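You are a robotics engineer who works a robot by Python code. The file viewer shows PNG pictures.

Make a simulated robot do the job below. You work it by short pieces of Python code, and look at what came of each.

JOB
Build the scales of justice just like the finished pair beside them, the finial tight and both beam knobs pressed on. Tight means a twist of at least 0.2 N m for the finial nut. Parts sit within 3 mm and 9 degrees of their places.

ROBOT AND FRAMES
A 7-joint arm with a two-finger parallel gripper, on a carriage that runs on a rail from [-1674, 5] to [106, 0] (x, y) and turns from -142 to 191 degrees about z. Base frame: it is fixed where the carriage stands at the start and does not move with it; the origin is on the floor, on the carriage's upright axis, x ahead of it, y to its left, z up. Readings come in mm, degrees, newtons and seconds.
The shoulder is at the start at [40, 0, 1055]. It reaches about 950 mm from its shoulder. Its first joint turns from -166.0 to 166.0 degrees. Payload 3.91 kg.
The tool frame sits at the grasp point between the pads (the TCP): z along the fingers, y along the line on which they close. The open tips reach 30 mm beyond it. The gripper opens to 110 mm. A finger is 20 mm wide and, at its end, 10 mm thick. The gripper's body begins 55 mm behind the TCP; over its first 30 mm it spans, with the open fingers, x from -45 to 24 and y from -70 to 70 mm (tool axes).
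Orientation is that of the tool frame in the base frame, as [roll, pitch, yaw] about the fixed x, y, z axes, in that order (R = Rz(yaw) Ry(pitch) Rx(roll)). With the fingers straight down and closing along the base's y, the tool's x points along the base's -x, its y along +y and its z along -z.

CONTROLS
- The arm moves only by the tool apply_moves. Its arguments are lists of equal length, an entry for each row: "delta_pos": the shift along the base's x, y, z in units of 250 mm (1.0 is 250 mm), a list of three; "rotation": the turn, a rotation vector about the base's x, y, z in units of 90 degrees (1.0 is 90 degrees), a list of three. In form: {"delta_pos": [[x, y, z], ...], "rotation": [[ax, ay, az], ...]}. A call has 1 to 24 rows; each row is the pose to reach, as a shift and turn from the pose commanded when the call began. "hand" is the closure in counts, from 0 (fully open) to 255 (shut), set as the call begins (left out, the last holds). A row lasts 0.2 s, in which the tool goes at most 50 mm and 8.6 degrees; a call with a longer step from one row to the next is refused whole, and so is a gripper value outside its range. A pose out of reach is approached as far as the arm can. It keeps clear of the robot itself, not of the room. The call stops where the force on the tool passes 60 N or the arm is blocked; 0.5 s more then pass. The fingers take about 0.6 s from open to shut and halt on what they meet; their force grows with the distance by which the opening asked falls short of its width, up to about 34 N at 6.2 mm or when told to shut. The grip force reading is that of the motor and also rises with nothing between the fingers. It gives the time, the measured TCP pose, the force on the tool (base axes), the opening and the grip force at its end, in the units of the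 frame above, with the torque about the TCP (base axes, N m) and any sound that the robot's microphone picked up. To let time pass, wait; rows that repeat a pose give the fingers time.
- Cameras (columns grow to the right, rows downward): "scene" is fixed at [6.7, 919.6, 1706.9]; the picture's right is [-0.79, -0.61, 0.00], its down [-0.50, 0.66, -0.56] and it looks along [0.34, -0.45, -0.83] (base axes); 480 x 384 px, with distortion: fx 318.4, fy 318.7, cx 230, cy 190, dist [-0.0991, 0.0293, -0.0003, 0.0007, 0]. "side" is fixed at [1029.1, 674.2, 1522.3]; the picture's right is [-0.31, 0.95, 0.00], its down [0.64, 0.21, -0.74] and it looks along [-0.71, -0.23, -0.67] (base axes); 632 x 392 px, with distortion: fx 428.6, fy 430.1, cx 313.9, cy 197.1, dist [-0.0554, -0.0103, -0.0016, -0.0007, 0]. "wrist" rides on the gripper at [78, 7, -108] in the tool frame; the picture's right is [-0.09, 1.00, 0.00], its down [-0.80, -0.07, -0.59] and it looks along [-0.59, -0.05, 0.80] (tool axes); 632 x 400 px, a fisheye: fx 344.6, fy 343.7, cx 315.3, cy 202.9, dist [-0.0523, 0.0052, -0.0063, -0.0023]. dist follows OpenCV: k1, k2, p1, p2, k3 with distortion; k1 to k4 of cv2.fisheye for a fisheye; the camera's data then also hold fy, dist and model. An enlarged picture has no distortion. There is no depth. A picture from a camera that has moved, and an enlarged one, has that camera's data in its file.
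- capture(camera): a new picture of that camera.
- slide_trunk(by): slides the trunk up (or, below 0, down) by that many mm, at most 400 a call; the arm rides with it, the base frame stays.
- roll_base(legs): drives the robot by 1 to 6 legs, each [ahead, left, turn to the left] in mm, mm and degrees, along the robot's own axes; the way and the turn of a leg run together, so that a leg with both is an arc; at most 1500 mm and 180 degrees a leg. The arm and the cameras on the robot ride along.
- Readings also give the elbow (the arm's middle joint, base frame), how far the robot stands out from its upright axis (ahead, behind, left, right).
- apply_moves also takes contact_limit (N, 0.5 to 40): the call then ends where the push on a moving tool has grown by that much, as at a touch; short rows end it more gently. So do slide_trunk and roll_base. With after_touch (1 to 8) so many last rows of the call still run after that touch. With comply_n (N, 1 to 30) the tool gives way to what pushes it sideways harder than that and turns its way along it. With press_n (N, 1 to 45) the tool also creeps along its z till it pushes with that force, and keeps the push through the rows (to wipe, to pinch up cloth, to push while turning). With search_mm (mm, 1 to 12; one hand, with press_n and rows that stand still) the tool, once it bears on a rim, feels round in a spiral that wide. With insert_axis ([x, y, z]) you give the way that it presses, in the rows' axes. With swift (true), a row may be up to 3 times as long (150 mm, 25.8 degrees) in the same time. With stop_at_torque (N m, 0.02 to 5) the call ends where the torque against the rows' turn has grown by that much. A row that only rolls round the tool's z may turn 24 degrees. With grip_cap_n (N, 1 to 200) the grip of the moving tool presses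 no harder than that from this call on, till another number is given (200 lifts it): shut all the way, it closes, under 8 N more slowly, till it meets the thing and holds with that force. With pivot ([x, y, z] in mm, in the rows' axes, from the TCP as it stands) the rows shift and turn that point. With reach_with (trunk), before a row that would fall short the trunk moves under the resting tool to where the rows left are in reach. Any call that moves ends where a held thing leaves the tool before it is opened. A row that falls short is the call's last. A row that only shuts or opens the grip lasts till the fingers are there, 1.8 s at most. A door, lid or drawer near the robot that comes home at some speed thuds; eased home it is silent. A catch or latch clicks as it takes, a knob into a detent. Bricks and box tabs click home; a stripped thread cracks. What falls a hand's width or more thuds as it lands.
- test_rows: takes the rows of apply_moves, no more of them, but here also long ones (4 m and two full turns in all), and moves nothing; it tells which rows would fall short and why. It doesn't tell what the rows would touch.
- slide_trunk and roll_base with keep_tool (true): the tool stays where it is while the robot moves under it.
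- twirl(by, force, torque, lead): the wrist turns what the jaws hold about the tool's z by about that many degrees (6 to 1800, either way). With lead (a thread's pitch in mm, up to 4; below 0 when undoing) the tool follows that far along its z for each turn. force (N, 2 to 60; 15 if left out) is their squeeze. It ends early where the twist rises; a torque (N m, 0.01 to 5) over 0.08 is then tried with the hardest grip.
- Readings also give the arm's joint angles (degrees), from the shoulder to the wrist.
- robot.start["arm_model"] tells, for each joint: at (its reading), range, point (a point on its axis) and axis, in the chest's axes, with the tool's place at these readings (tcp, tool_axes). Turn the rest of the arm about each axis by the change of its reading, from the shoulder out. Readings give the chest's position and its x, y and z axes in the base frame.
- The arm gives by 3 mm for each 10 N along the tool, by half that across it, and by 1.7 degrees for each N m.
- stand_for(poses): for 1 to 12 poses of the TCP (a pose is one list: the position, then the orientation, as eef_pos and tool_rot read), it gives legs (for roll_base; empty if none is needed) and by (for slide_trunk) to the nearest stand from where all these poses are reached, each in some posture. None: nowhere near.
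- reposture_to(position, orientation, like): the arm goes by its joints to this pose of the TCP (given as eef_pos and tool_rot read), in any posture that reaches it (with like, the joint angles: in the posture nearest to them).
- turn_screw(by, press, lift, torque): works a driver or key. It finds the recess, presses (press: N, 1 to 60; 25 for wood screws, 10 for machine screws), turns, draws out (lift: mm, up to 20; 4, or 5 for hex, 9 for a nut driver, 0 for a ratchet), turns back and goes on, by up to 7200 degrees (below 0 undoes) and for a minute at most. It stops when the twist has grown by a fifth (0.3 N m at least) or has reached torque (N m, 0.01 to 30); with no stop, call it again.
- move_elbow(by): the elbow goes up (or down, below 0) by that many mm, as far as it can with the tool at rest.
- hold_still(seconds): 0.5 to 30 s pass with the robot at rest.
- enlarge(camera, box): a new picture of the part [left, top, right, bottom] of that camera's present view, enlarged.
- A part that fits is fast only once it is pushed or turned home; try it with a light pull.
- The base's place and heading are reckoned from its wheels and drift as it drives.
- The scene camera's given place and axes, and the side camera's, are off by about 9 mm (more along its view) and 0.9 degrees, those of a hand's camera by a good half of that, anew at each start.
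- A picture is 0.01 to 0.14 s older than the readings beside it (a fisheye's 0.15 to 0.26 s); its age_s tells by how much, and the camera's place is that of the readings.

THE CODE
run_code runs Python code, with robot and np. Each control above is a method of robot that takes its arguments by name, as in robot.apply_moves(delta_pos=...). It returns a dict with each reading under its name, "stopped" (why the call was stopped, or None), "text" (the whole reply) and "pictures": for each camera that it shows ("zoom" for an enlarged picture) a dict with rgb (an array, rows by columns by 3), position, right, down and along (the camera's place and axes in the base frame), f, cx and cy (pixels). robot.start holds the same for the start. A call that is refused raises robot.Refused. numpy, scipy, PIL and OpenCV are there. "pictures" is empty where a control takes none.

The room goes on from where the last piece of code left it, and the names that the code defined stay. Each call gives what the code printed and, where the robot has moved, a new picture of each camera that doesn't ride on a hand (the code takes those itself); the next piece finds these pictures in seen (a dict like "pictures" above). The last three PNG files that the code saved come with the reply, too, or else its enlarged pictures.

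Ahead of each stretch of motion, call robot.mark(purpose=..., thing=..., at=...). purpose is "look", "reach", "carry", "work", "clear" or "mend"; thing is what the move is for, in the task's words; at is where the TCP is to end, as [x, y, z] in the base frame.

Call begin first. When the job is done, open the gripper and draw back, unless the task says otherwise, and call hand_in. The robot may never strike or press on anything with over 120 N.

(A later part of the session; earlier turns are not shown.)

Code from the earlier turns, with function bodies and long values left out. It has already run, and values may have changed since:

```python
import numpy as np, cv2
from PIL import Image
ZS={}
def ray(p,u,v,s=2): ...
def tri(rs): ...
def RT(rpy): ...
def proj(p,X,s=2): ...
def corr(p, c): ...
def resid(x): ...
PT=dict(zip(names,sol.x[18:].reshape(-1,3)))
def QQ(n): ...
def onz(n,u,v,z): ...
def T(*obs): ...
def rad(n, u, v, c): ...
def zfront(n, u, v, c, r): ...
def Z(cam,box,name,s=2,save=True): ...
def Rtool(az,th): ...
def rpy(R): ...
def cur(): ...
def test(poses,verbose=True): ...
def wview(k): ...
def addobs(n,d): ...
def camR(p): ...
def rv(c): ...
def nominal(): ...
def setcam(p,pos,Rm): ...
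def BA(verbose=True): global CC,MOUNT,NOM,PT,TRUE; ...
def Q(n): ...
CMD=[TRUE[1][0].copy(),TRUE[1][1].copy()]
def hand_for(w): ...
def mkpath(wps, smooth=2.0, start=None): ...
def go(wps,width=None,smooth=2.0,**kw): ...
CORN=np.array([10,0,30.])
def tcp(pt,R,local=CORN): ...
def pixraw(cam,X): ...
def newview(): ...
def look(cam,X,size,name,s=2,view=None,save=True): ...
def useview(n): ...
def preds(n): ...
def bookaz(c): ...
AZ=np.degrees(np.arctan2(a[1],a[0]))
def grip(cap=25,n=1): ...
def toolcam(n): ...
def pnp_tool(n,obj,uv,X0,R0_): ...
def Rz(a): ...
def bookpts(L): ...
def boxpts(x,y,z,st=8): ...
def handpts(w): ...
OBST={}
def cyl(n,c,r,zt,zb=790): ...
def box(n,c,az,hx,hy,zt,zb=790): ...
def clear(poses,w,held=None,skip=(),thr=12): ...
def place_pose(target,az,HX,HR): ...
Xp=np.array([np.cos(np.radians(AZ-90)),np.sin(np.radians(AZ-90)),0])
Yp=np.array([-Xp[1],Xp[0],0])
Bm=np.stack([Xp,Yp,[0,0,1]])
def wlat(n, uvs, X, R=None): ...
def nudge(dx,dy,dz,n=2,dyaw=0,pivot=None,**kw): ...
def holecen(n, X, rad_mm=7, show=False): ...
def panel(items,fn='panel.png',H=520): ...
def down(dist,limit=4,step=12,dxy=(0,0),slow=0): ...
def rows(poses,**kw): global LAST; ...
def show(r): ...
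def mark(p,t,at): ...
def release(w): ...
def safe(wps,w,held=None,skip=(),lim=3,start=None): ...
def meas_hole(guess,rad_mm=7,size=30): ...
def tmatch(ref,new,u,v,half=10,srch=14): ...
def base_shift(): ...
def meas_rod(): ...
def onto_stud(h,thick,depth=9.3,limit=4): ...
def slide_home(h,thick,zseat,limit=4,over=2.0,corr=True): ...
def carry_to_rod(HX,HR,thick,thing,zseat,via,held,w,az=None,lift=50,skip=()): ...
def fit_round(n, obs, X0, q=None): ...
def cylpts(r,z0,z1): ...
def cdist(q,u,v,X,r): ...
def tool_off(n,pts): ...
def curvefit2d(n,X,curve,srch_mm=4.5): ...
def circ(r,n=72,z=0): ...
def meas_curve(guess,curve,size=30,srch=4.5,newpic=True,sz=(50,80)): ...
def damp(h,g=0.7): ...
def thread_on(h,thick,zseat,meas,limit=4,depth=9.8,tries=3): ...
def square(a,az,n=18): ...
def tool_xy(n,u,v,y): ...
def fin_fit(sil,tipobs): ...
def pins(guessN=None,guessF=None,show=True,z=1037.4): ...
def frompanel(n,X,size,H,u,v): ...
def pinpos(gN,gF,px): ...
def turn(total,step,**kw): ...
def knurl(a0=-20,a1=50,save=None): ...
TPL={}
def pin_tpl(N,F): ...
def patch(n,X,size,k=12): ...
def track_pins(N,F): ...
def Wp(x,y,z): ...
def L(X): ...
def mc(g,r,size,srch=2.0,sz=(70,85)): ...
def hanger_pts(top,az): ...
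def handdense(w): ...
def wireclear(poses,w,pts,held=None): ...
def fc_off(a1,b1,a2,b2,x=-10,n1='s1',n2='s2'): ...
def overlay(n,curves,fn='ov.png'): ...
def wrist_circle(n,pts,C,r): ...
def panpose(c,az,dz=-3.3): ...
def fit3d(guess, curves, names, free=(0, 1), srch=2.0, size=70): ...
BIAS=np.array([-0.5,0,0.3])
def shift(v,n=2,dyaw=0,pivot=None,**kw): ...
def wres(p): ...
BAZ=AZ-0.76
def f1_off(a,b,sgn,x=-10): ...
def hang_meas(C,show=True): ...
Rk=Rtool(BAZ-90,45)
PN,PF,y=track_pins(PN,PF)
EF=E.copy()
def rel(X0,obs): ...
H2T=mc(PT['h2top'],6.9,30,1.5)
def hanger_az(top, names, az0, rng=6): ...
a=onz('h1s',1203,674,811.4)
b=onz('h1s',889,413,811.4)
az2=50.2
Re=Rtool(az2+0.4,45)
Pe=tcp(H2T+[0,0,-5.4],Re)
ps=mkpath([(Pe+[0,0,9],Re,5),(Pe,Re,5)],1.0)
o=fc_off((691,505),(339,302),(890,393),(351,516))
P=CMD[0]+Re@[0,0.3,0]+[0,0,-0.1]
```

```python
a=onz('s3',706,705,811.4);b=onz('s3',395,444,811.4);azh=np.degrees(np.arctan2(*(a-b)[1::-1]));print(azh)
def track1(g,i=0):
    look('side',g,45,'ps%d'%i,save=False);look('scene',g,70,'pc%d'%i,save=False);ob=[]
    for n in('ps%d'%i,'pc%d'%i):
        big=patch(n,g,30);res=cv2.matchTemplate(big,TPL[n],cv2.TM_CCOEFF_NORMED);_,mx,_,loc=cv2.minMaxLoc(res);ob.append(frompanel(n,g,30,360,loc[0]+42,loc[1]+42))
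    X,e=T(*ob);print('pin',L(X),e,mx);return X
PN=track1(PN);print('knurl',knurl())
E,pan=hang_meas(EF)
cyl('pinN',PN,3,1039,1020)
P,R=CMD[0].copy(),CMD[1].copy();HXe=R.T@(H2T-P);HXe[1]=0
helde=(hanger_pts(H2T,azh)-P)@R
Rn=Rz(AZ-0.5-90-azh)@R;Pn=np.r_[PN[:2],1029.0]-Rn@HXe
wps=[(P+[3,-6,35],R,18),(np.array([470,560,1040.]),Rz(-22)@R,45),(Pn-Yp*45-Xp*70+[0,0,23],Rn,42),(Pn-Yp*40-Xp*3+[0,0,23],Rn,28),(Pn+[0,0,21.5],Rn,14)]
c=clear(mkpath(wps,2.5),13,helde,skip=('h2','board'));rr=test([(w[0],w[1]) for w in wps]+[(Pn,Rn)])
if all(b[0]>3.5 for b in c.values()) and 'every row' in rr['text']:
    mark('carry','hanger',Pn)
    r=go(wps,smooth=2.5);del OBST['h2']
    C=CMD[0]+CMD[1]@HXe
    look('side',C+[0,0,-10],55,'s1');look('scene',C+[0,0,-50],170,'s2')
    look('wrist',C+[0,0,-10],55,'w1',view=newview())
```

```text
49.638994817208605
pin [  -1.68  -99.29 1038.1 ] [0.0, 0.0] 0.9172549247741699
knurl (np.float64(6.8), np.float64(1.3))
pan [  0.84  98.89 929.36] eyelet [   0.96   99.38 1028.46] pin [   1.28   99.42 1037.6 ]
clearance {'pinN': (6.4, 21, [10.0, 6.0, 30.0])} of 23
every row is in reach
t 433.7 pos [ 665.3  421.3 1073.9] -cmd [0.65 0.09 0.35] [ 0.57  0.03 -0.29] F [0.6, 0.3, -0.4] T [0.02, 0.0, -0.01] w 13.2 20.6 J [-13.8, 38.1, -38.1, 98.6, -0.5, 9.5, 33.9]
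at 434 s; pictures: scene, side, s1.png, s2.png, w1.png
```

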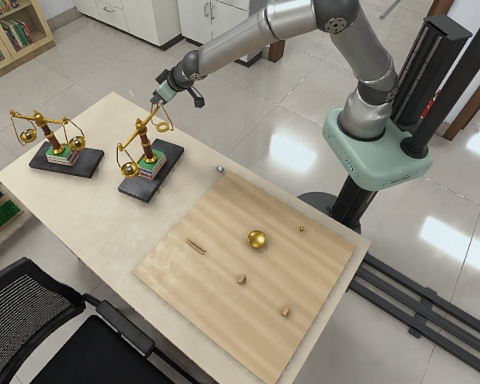

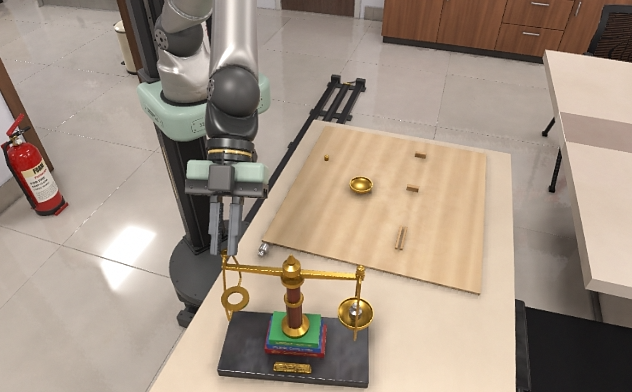

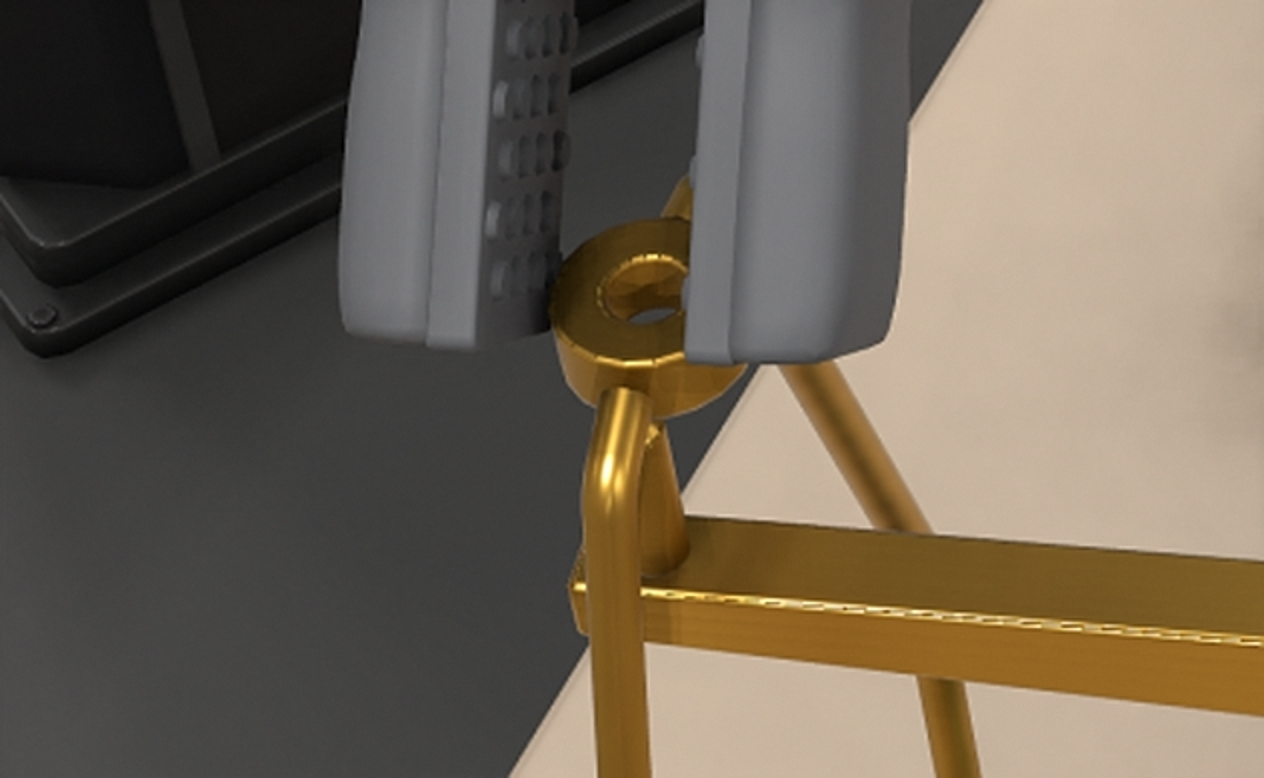

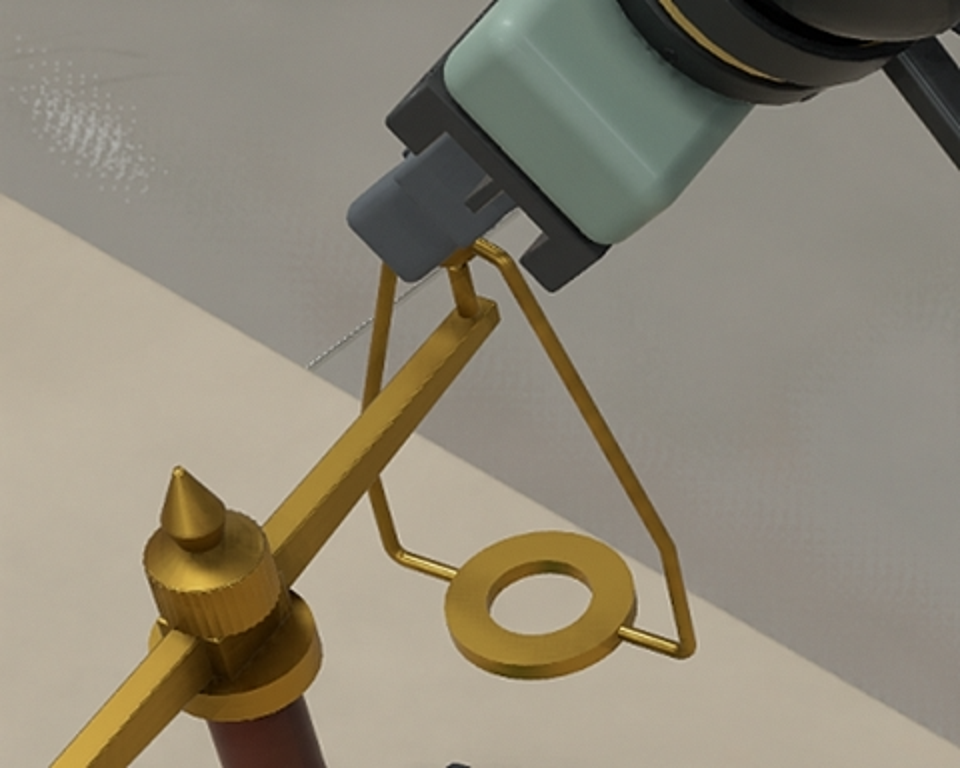

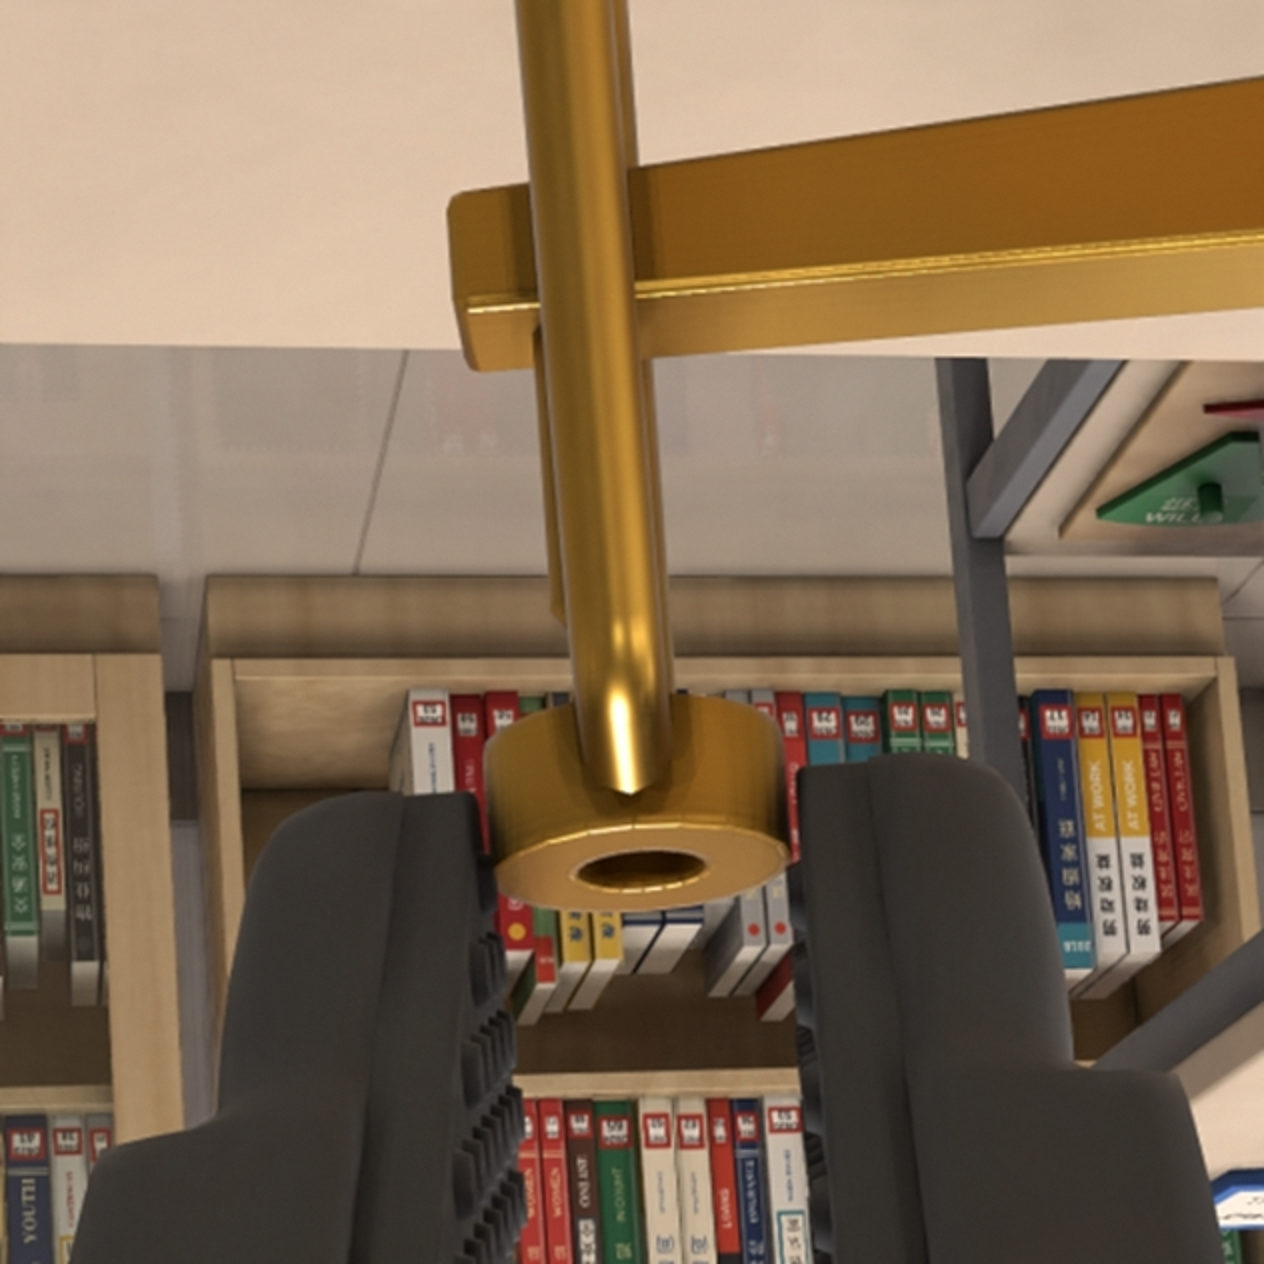

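```python
RINGC=[circ(22.5),circ(12.4,48)]
def ring_meas(C):
    look('side',C+[0,0,-112],75,'hs',save=False);look('scene',C+[0,0,-112],85,'hc',save=False)
    ring=fit3d(C+[0,0,-112.2],RINGC,['hs','hc'],free=(0,1,2),srch=2.8,size=60);a=np.array(Image.open('panel.png'))
    look('side',C+[0,0,-5],45,'s1',save=False)
    e=fit3d(np.r_[C[:2],ring[2]+112.2],[circ(6.75,48),circ(3.15,36)],['s1'],free=(0,1),srch=3,size=30)
    Image.fromarray(np.hstack([a,np.array(Image.open('panel.png'))])).save('panel.png')
    print('ring',L(ring),'eyelet',L(e),'pin',L(PN));return e,ring
E,ring=ring_meas(C);print(L(C))
```

```text
ring [ -3.52 -97.22 937.86] eyelet [  -3.67  -96.78 1050.06] pin [  -1.68  -99.29 1038.1 ]
[  -1.68  -99.29 1050.5 ]
at 434 s; pictures: panel.png
```

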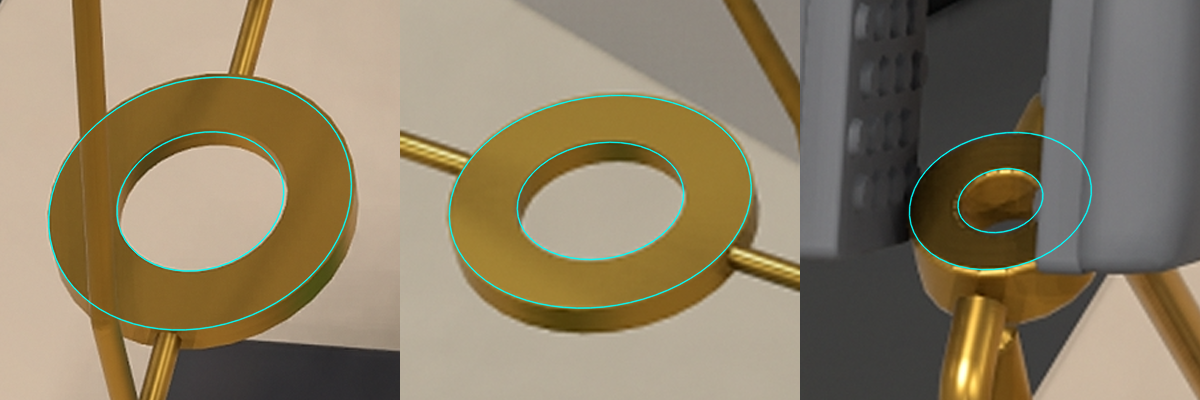

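```python
CMD[0]=CMD[0]+(E-C)
r=nudge(1.85,-2.25,-3.4,n=3)
C=CMD[0]+CMD[1]@HXe
E,ring=ring_meas(C)
look('side',C+[0,0,-8],45,'s1')
```

```text
t 434.7 pos [ 667.1  419.7 1071.9] -cmd [ 2.64 -1.74  2.2 ] [ 0.59 -0.07 -0.19] F [-0.1, 0.2, -1.3] T [-0.02, 0.02, -0.02] w 13.2 21.4 J [-13.2, 38.3, -37.7, 98.7, -0.5, 8.9, 33.7] 
ring [ -1.9  -99.3  934.94] eyelet [  -1.85  -98.95 1047.14] pin [  -1.68  -99.29 1038.1 ]
at 435 s; pictures: scene, side, panel.png, s1.png
```

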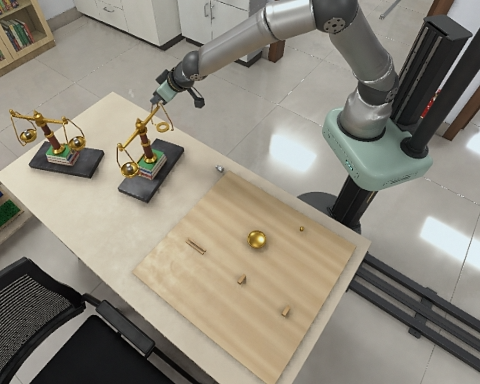

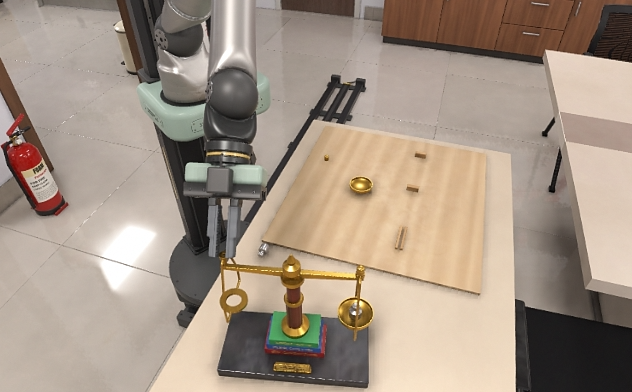

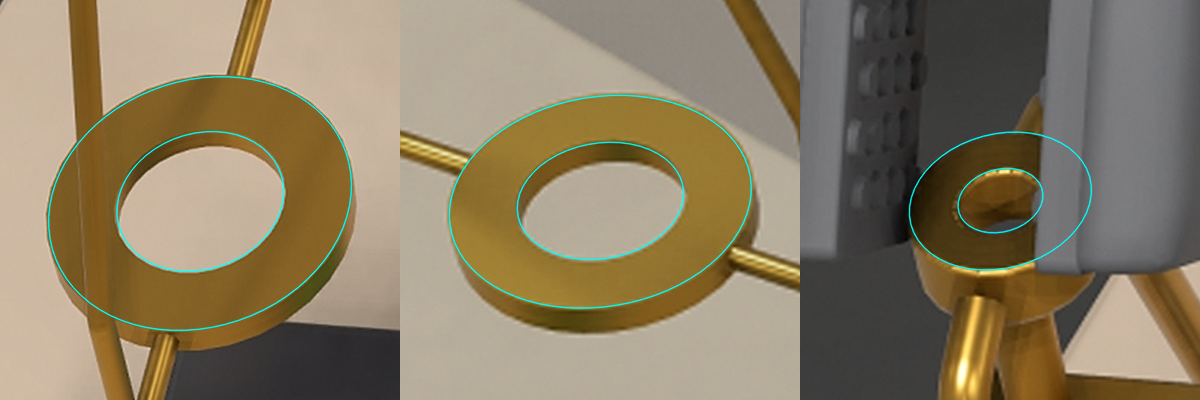

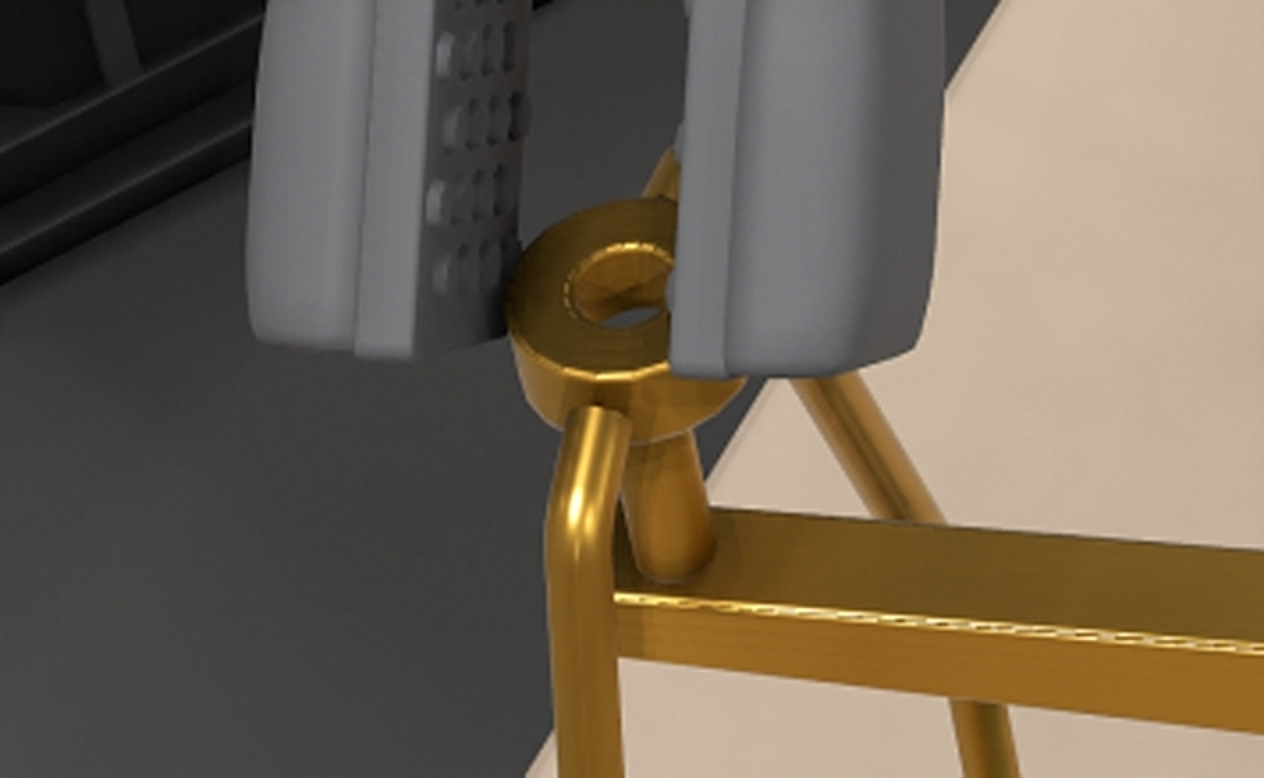

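```python
P,R=CMD[0].copy(),CMD[1].copy()
r=rows([(P+Bm.T@[0.2+0.45*min(1,z/12),-0.2,0]+[0,0,-z],R) for z in(1.8,3.6,6,9.5,13,15.8,17.3,18.4)],contact_limit=2.5)
print('went',P[2]-CMD[0][2])
C=E+(CMD[0]-P)
E,ring=ring_meas(C)
look('wrist',C+[0,0,-3],50,'w1',view=newview())
```

```text
t 436.6 pos [ 668.6  420.3 1051.8] -cmd [ 3.46 -1.08  0.5 ] [ 0.59 -0.07 -0.19] F [0.0, 0.4, -1.2] T [0.01, 0.02, -0.01] w 13.2 21.0 J [-12.7, 40.1, -37.2, 99.2, 0.0, 6.9, 34.1] 
went 18.40000000000009
ring [ -1.16 -99.56 917.29] eyelet [  -0.99  -99.3  1029.49] pin [  -1.68  -99.29 1038.1 ]
at 437 s; pictures: scene, side, panel.png, w1.png
```

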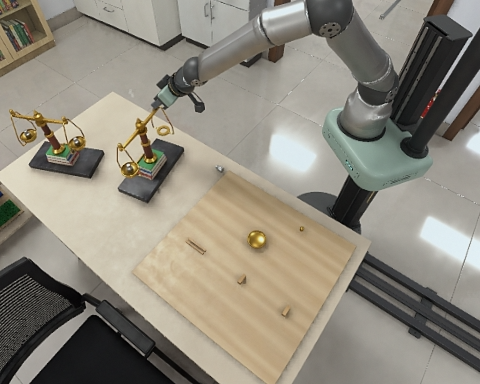

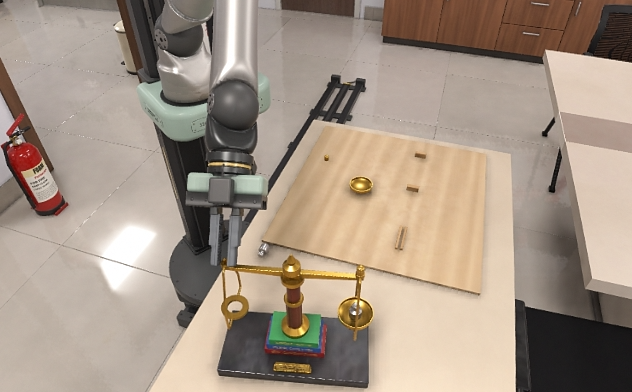

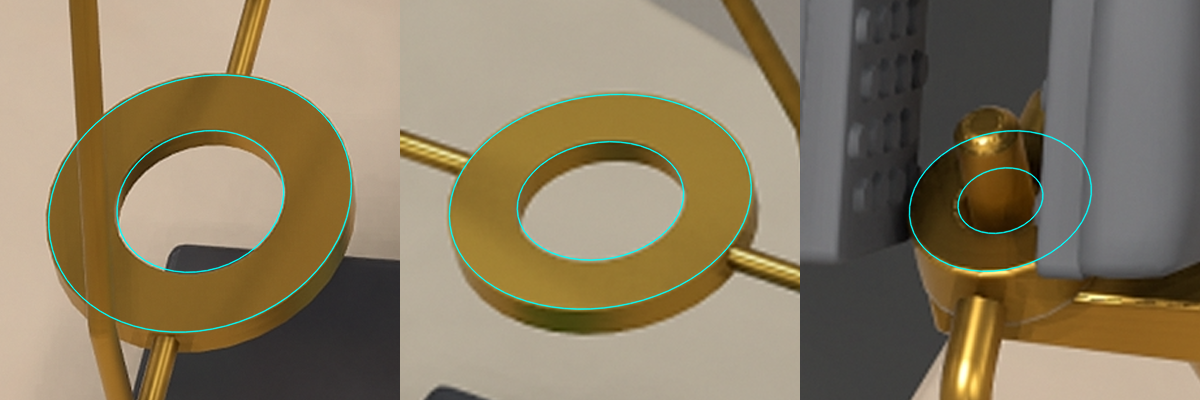

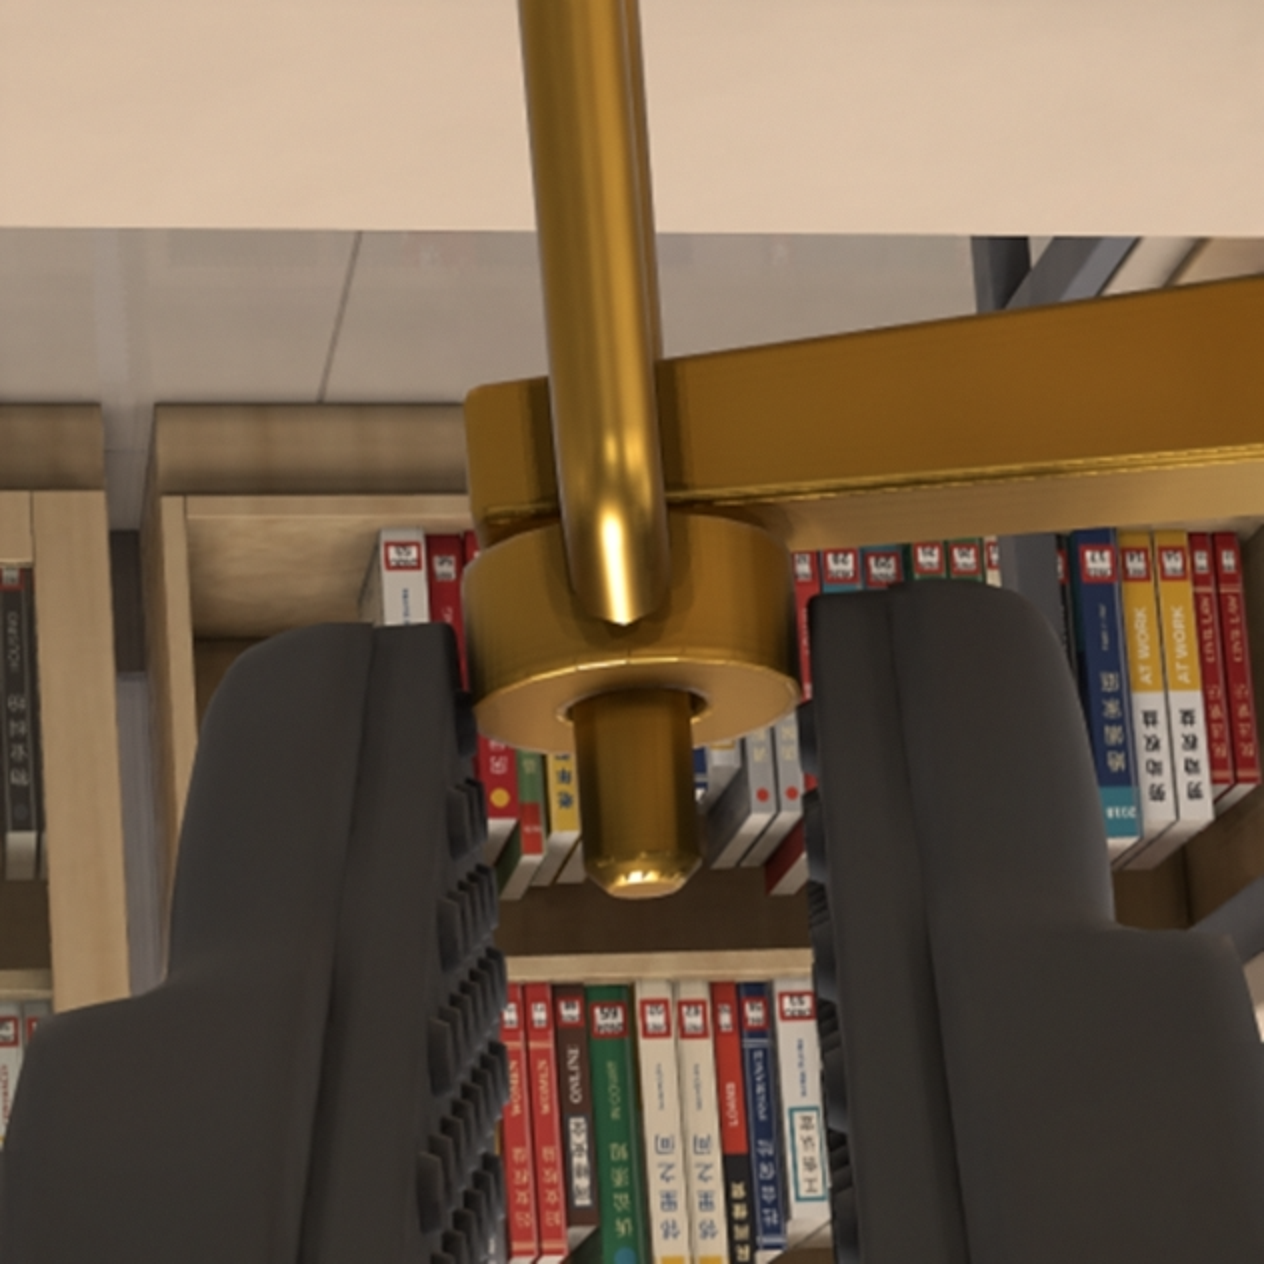

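```python
EN=E-[0,0,0.5];box('hN',EN,BAZ-90,43,8,1030,910);cyl('ringN',EN,23,918,910)
K1=PT['knob1'].copy();K1[2]=809.2;Pk=tcp(K1+[0,0,3.2],Rk)
look('scene',K1+[0,0,6],45,'k1c',save=False)
P0=CMD[0].copy()
wps=[(P0+[-4,0,24],Rk,14),(P0+[-90,-5,30],Rk,40),(Pk+[60,5,100],Rk,48),(Pk+[0,0,22],Rk,28)]
ok=safe(wps,20,skip=('hN','pinN','beam'));rr=test([(w[0],w[1]) for w in wps]+[(Pk,Rk)])
if ok and 'every row' in rr['text']:
    mark('clear','hanger',wps[0][0])
    release(20)
    mark('reach','knob',Pk)
    r=go(wps)
    look('side',K1+[0,0,20],60,'s1');look('scene',K1+[0,0,20],70,'s2')
    q=ZS['k1c'];Image.fromarray(q['rgb']).resize((960,768),Image.BICUBIC).save('k1c.png')
```

```text
clearance {'knob1': (11.1, 18, [10.0, 10.0, 30.0])} of 19
every row is in reach
t 437.1 pos [ 667.5  420.3 1051.4] -cmd [ 2.36 -1.08  0.1 ] [ 0.59 -0.07 -0.19] F [0.1, 1.4, 0.2] T [0.0, 0.01, -0.03] w 19.2 0.1 J [-12.7, 40.2, -37.1, 99.2, 0.0, 6.8, 34.1] 
   >> ['mean force: [0.21, 0.41, 0.02]']
t 441.7 pos [100.6 412.5 862.8] -cmd [ 2.16 -0.2   0.12] [ 0.66 -0.07 -0.2 ] F [0.7, 0.2, -1.2] T [0.02, 0.04, -0.01] w 19.2 0.1 J [-103.2, 63.6, -48.7, 125.7, 2.9, 22.0, 109.7]
at 442 s; pictures: scene, side, s1.png, s2.png, k1c.png
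```

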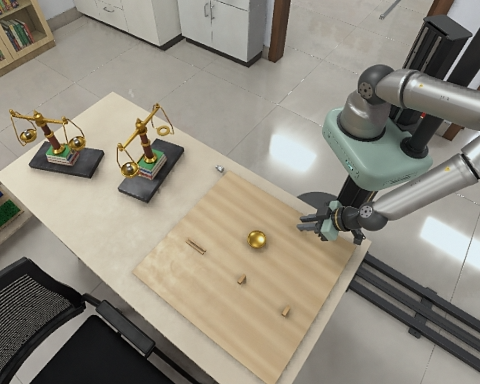

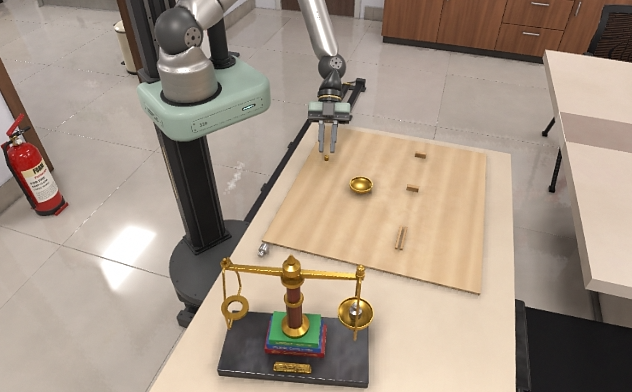

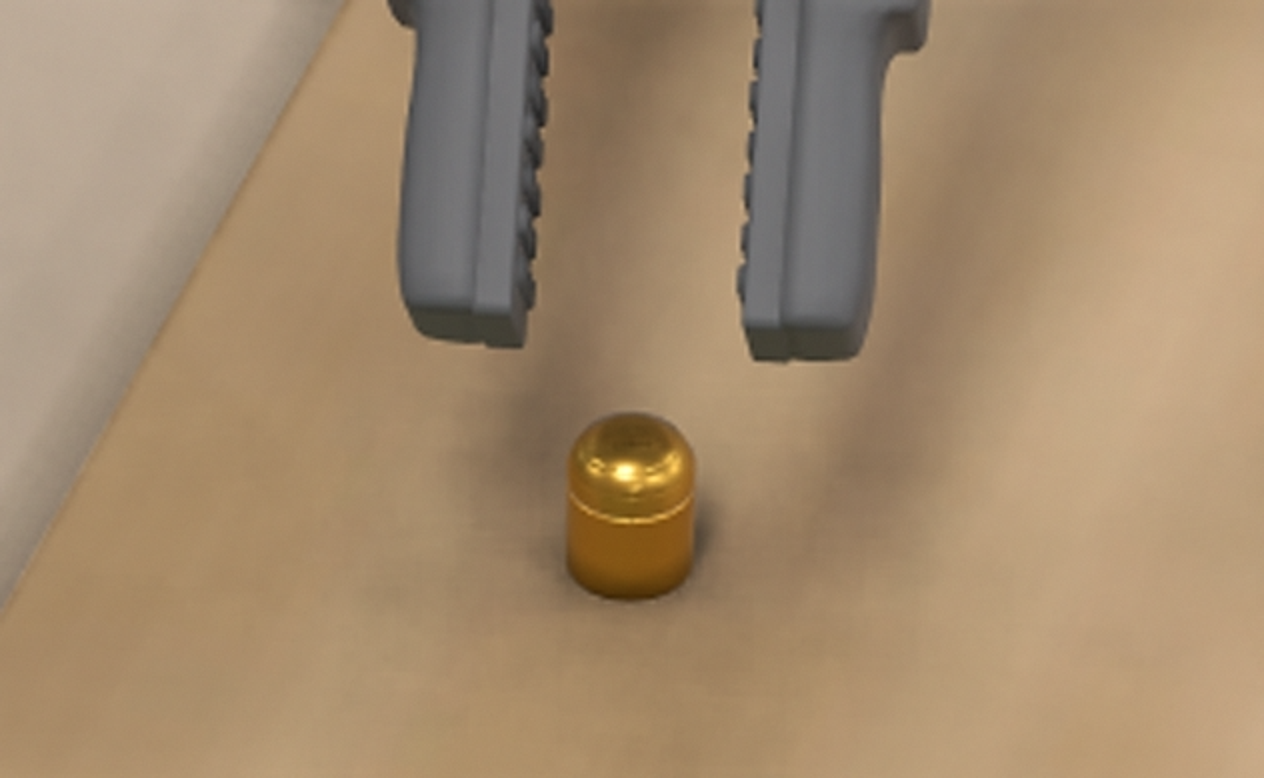

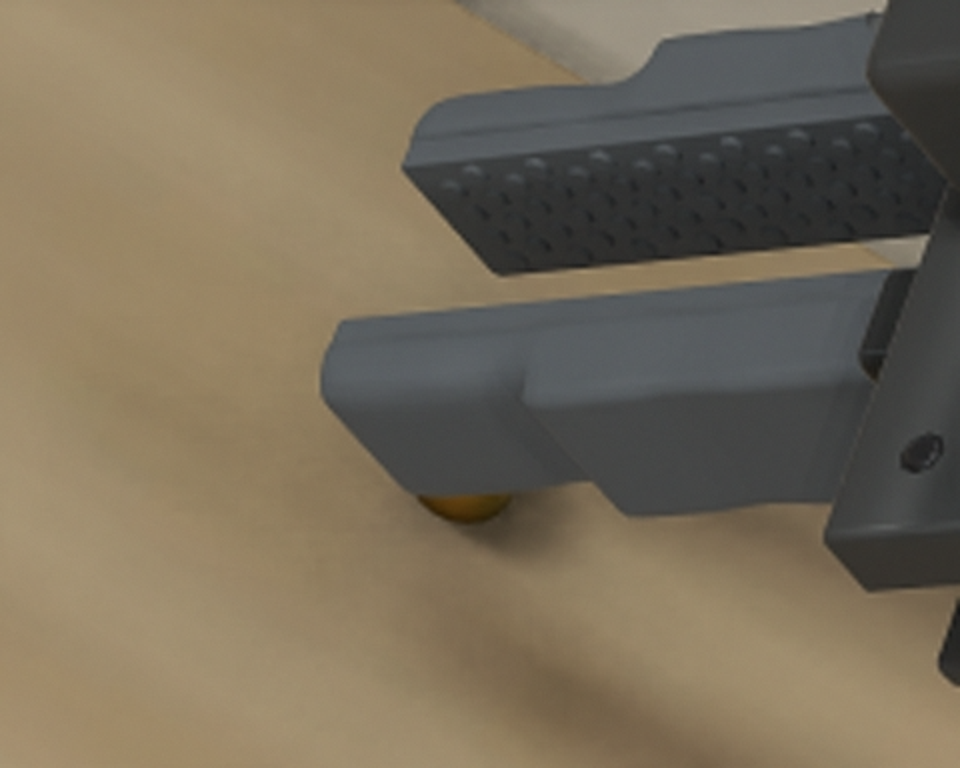

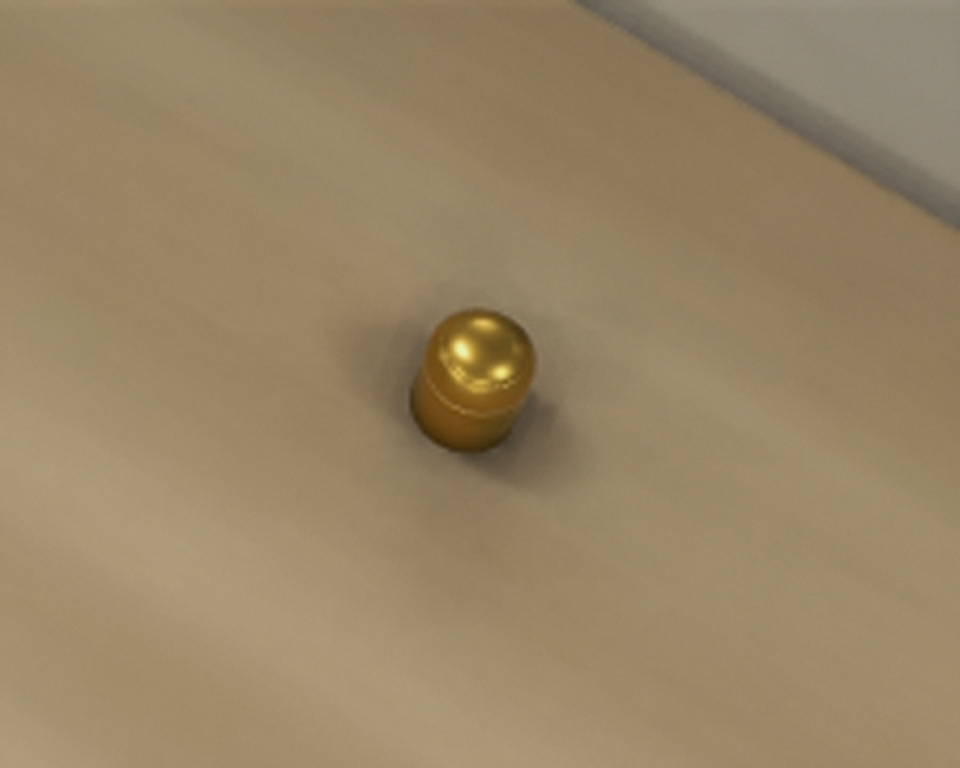

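```python
import inspect
X=K1+[0,0,22]
look('side',X,90,'s1');look('scene',X,90,'s2');look('wrist',K1+[0,0,8],70,'w1',view=newview())
for n in('s1','s2','w1'):
    print(n,'K1',proj(Q(n),K1)[0].round(0),'front corners',[proj(Q(n),CMD[0]+CMD[1]@[-10,s*9.6,30])[0].round(0) for s in(-1,1)])
```

```text
s1 K1 [626. 541.] front corners [array([536., 332.]), array([706., 342.])]
s2 K1 [445. 463.] front corners [array([415., 203.]), array([366., 331.])]
w1 K1 [627. 572.] front corners [array([ 530., 1251.]), array([ 824., 1230.])]
at 442 s; pictures: s1.png, s2.png, w1.png
```

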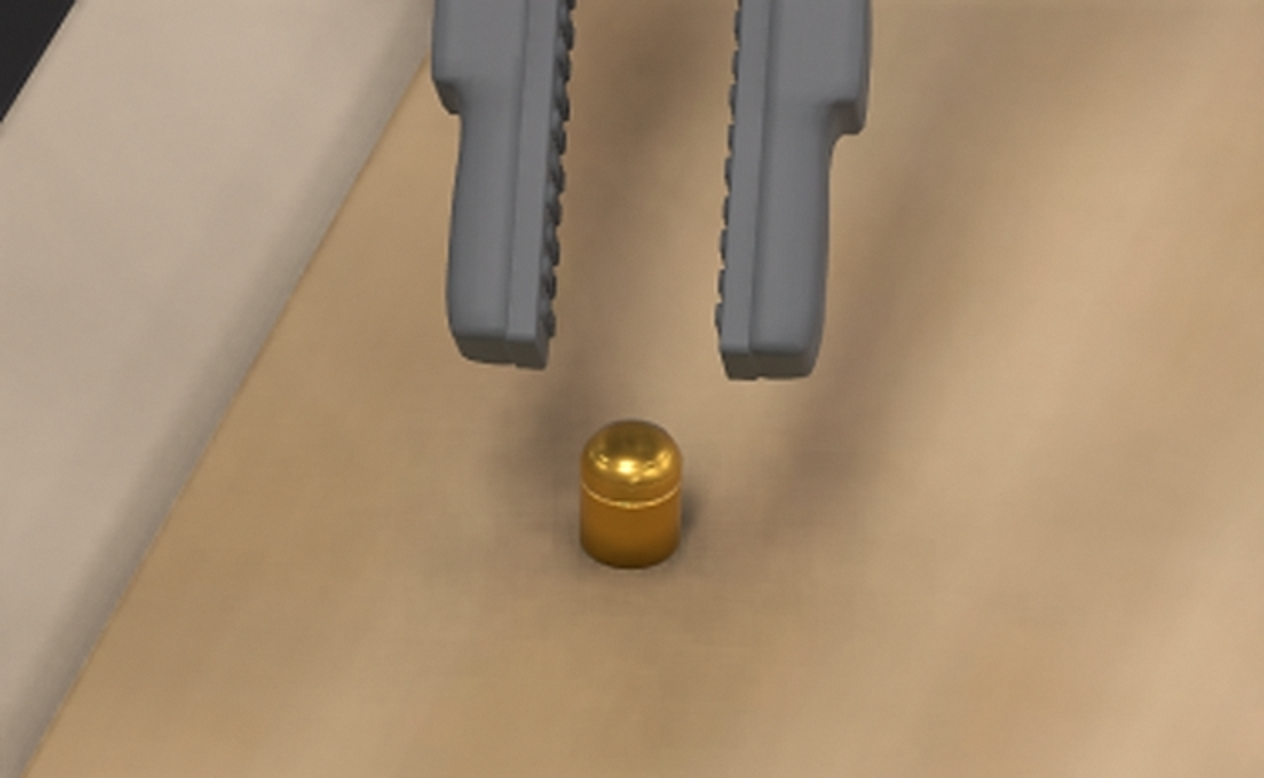

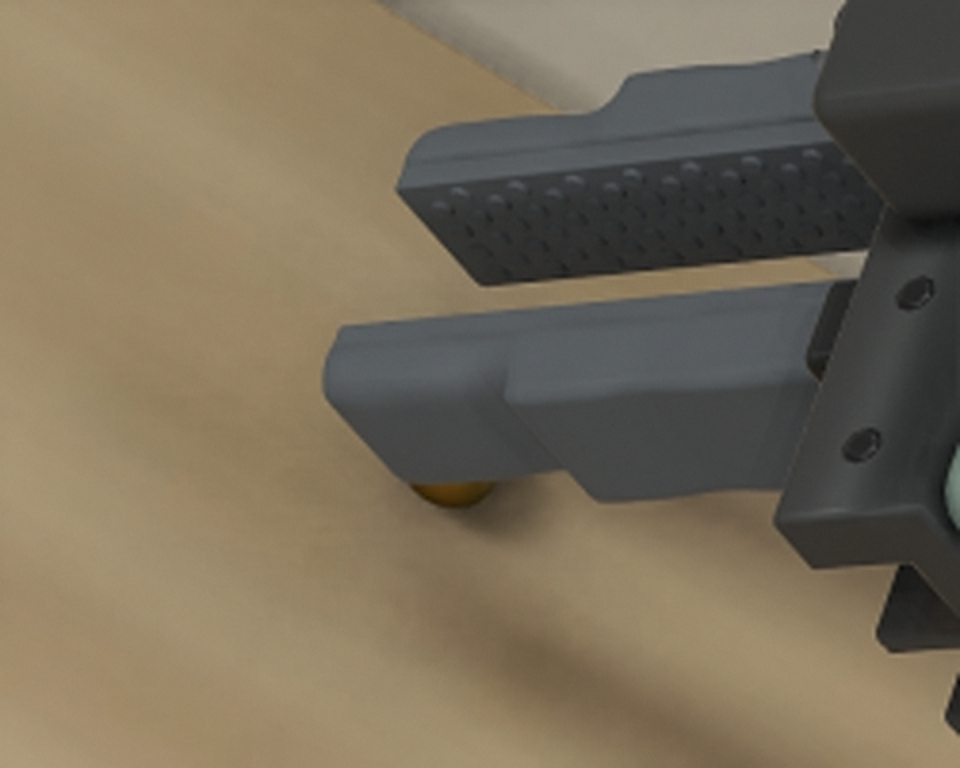

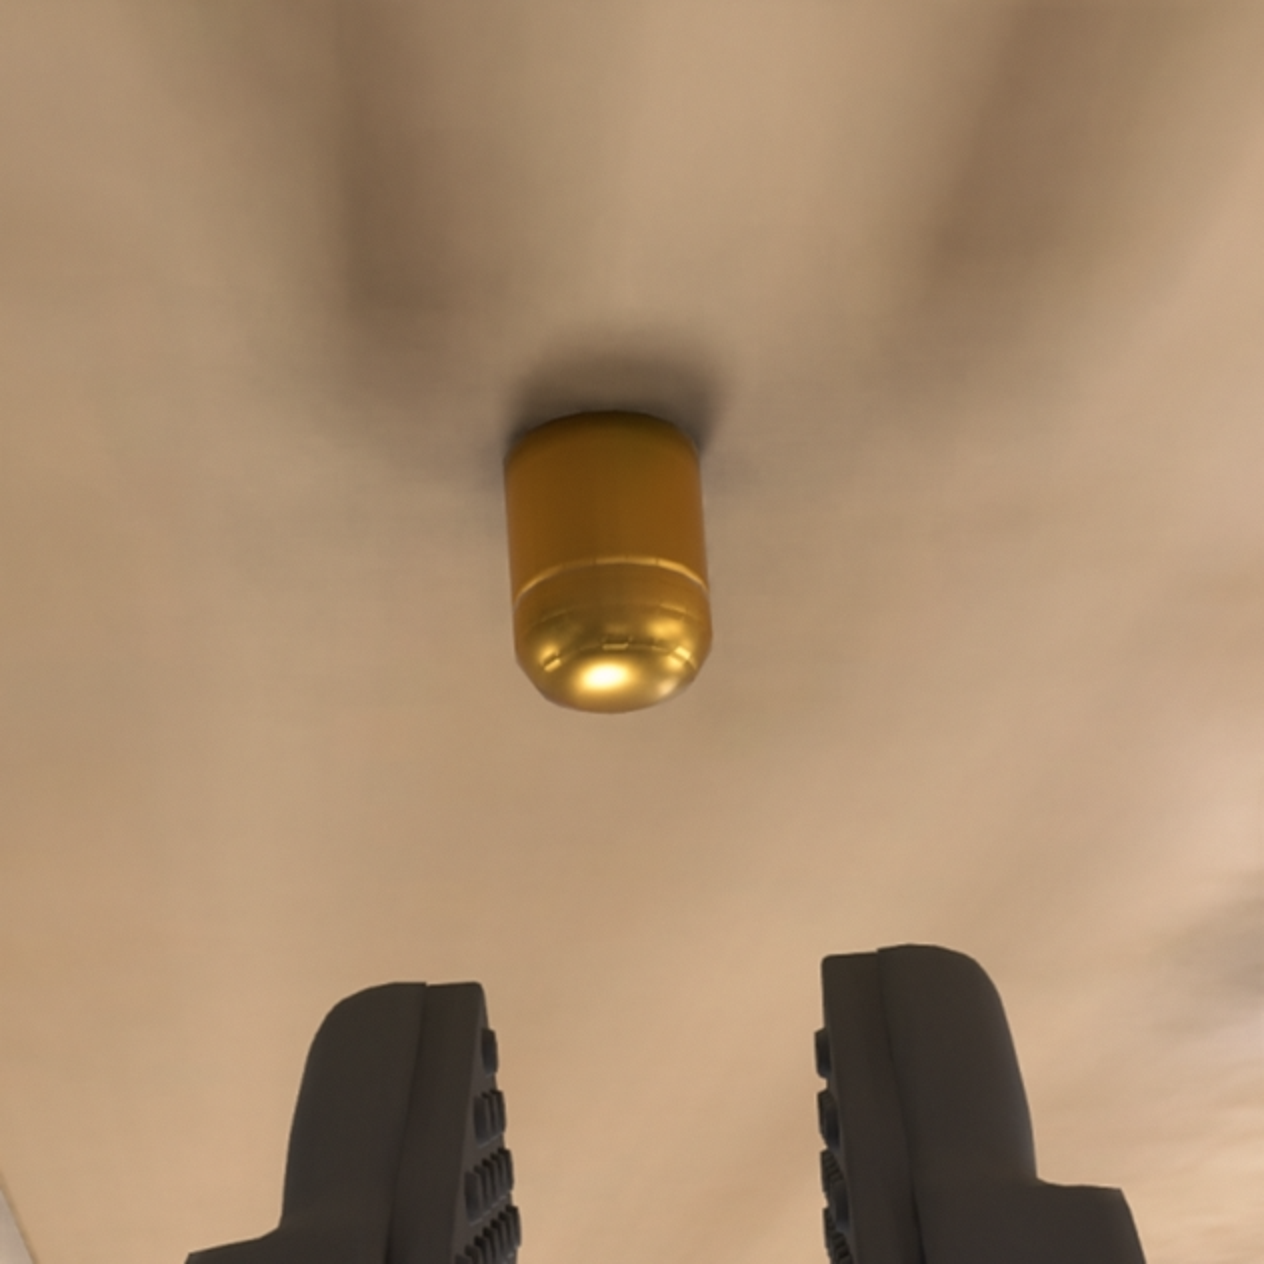

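```python
o=fc_off((535,335),(398,189),(723,347),(341,327))
print(onz('s1',631,538,809.4),onz('s2',453,470,809.4),T(('s1',631,538),('s2',453,470)))
print('wrist',onz('w1',602,467,809.4),T(('s1',631,538),('w1',602,467)))
for s,uv in((-1,(483,983)),(1,(822,957))):
    print(proj(Q('w1'),CMD[0]+CMD[1]@[10,s*10.4,30])[0].round(0),uv)
```

```text
gap 21.2 [0.1, 0.1] [0.2, 0.2] true-CMD [2.44 1.52 1.56] tool [-3.01  0.98  0.81]
[111.74 416.08 809.4 ] [110.95 415.98 809.4 ] (array([111.01, 415.8 , 808.88]), [0.1, 0.1])
wrist [ 99.61 412.37 809.4 ] (array([106.6 , 414.07, 805.35]), [0.5, 0.5])
[480. 976.] (483, 983)
[823. 949.] (822, 957)
at 442 s; pictures: none, as the robot has not moved
```

```python
CMD[0]=CMD[0]+o+CMD[1]@BIAS
K1=np.array([111.2,415.9,809.2]);Pk=tcp(K1+[0,0,3.3],Rk)
print(Pk-CMD[0])
robot.mark(purpose='reach',thing='beam knob',at=[float(x) for x in Pk])
r=go([(Pk+[0,0,9],Rk,12),(Pk,Rk,6)],width=16.3,smooth=1.0)
X=K1+[0,0,10]
look('side',X,60,'s1');look('scene',X,60,'s2');look('wrist',K1+[0,0,8],45,'w1',view=newview())
for n in('s1','s2','w1'):
    print(n,'K1',proj(Q(n),K1)[0].round(0),'front corners',[proj(Q(n),CMD[0]+CMD[1]@[-10,s*9.1,30])[0].round(0) for s in(-1,1)],'corners',[proj(Q(n),CMD[0]+CMD[1]@[10,s*9.1,30])[0].round(0) for s in(-1,1)])
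```

```text
[ -4.07  -1.36 -23.6 ]
t 442.8 pos [ 97.1 410.7 839.9] -cmd [-0.26 -2.28 -0.88] [ 0.66 -0.07 -0.2 ] F [-0.4, 0.0, 0.3] T [-0.01, 0.02, -0.06] w 16.2 0.0 J [-102.7, 66.6, -46.6, 124.3, 4.5, 21.0, 110.8] 
s1 K1 [630. 470.] front corners [array([521., 404.]), array([721., 415.])] corners [array([533., 436.]), array([729., 447.])]
s2 K1 [465. 423.] front corners [array([395., 234.]), array([344., 368.])] corners [array([495., 342.]), array([445., 476.])]
w1 K1 [618. 446.] front corners [array([ 437., 1002.]), array([893., 970.])] corners [array([379., 550.]), array([869., 513.])]
at 443 s; pictures: scene, side, s1.png, s2.png, w1.png
```

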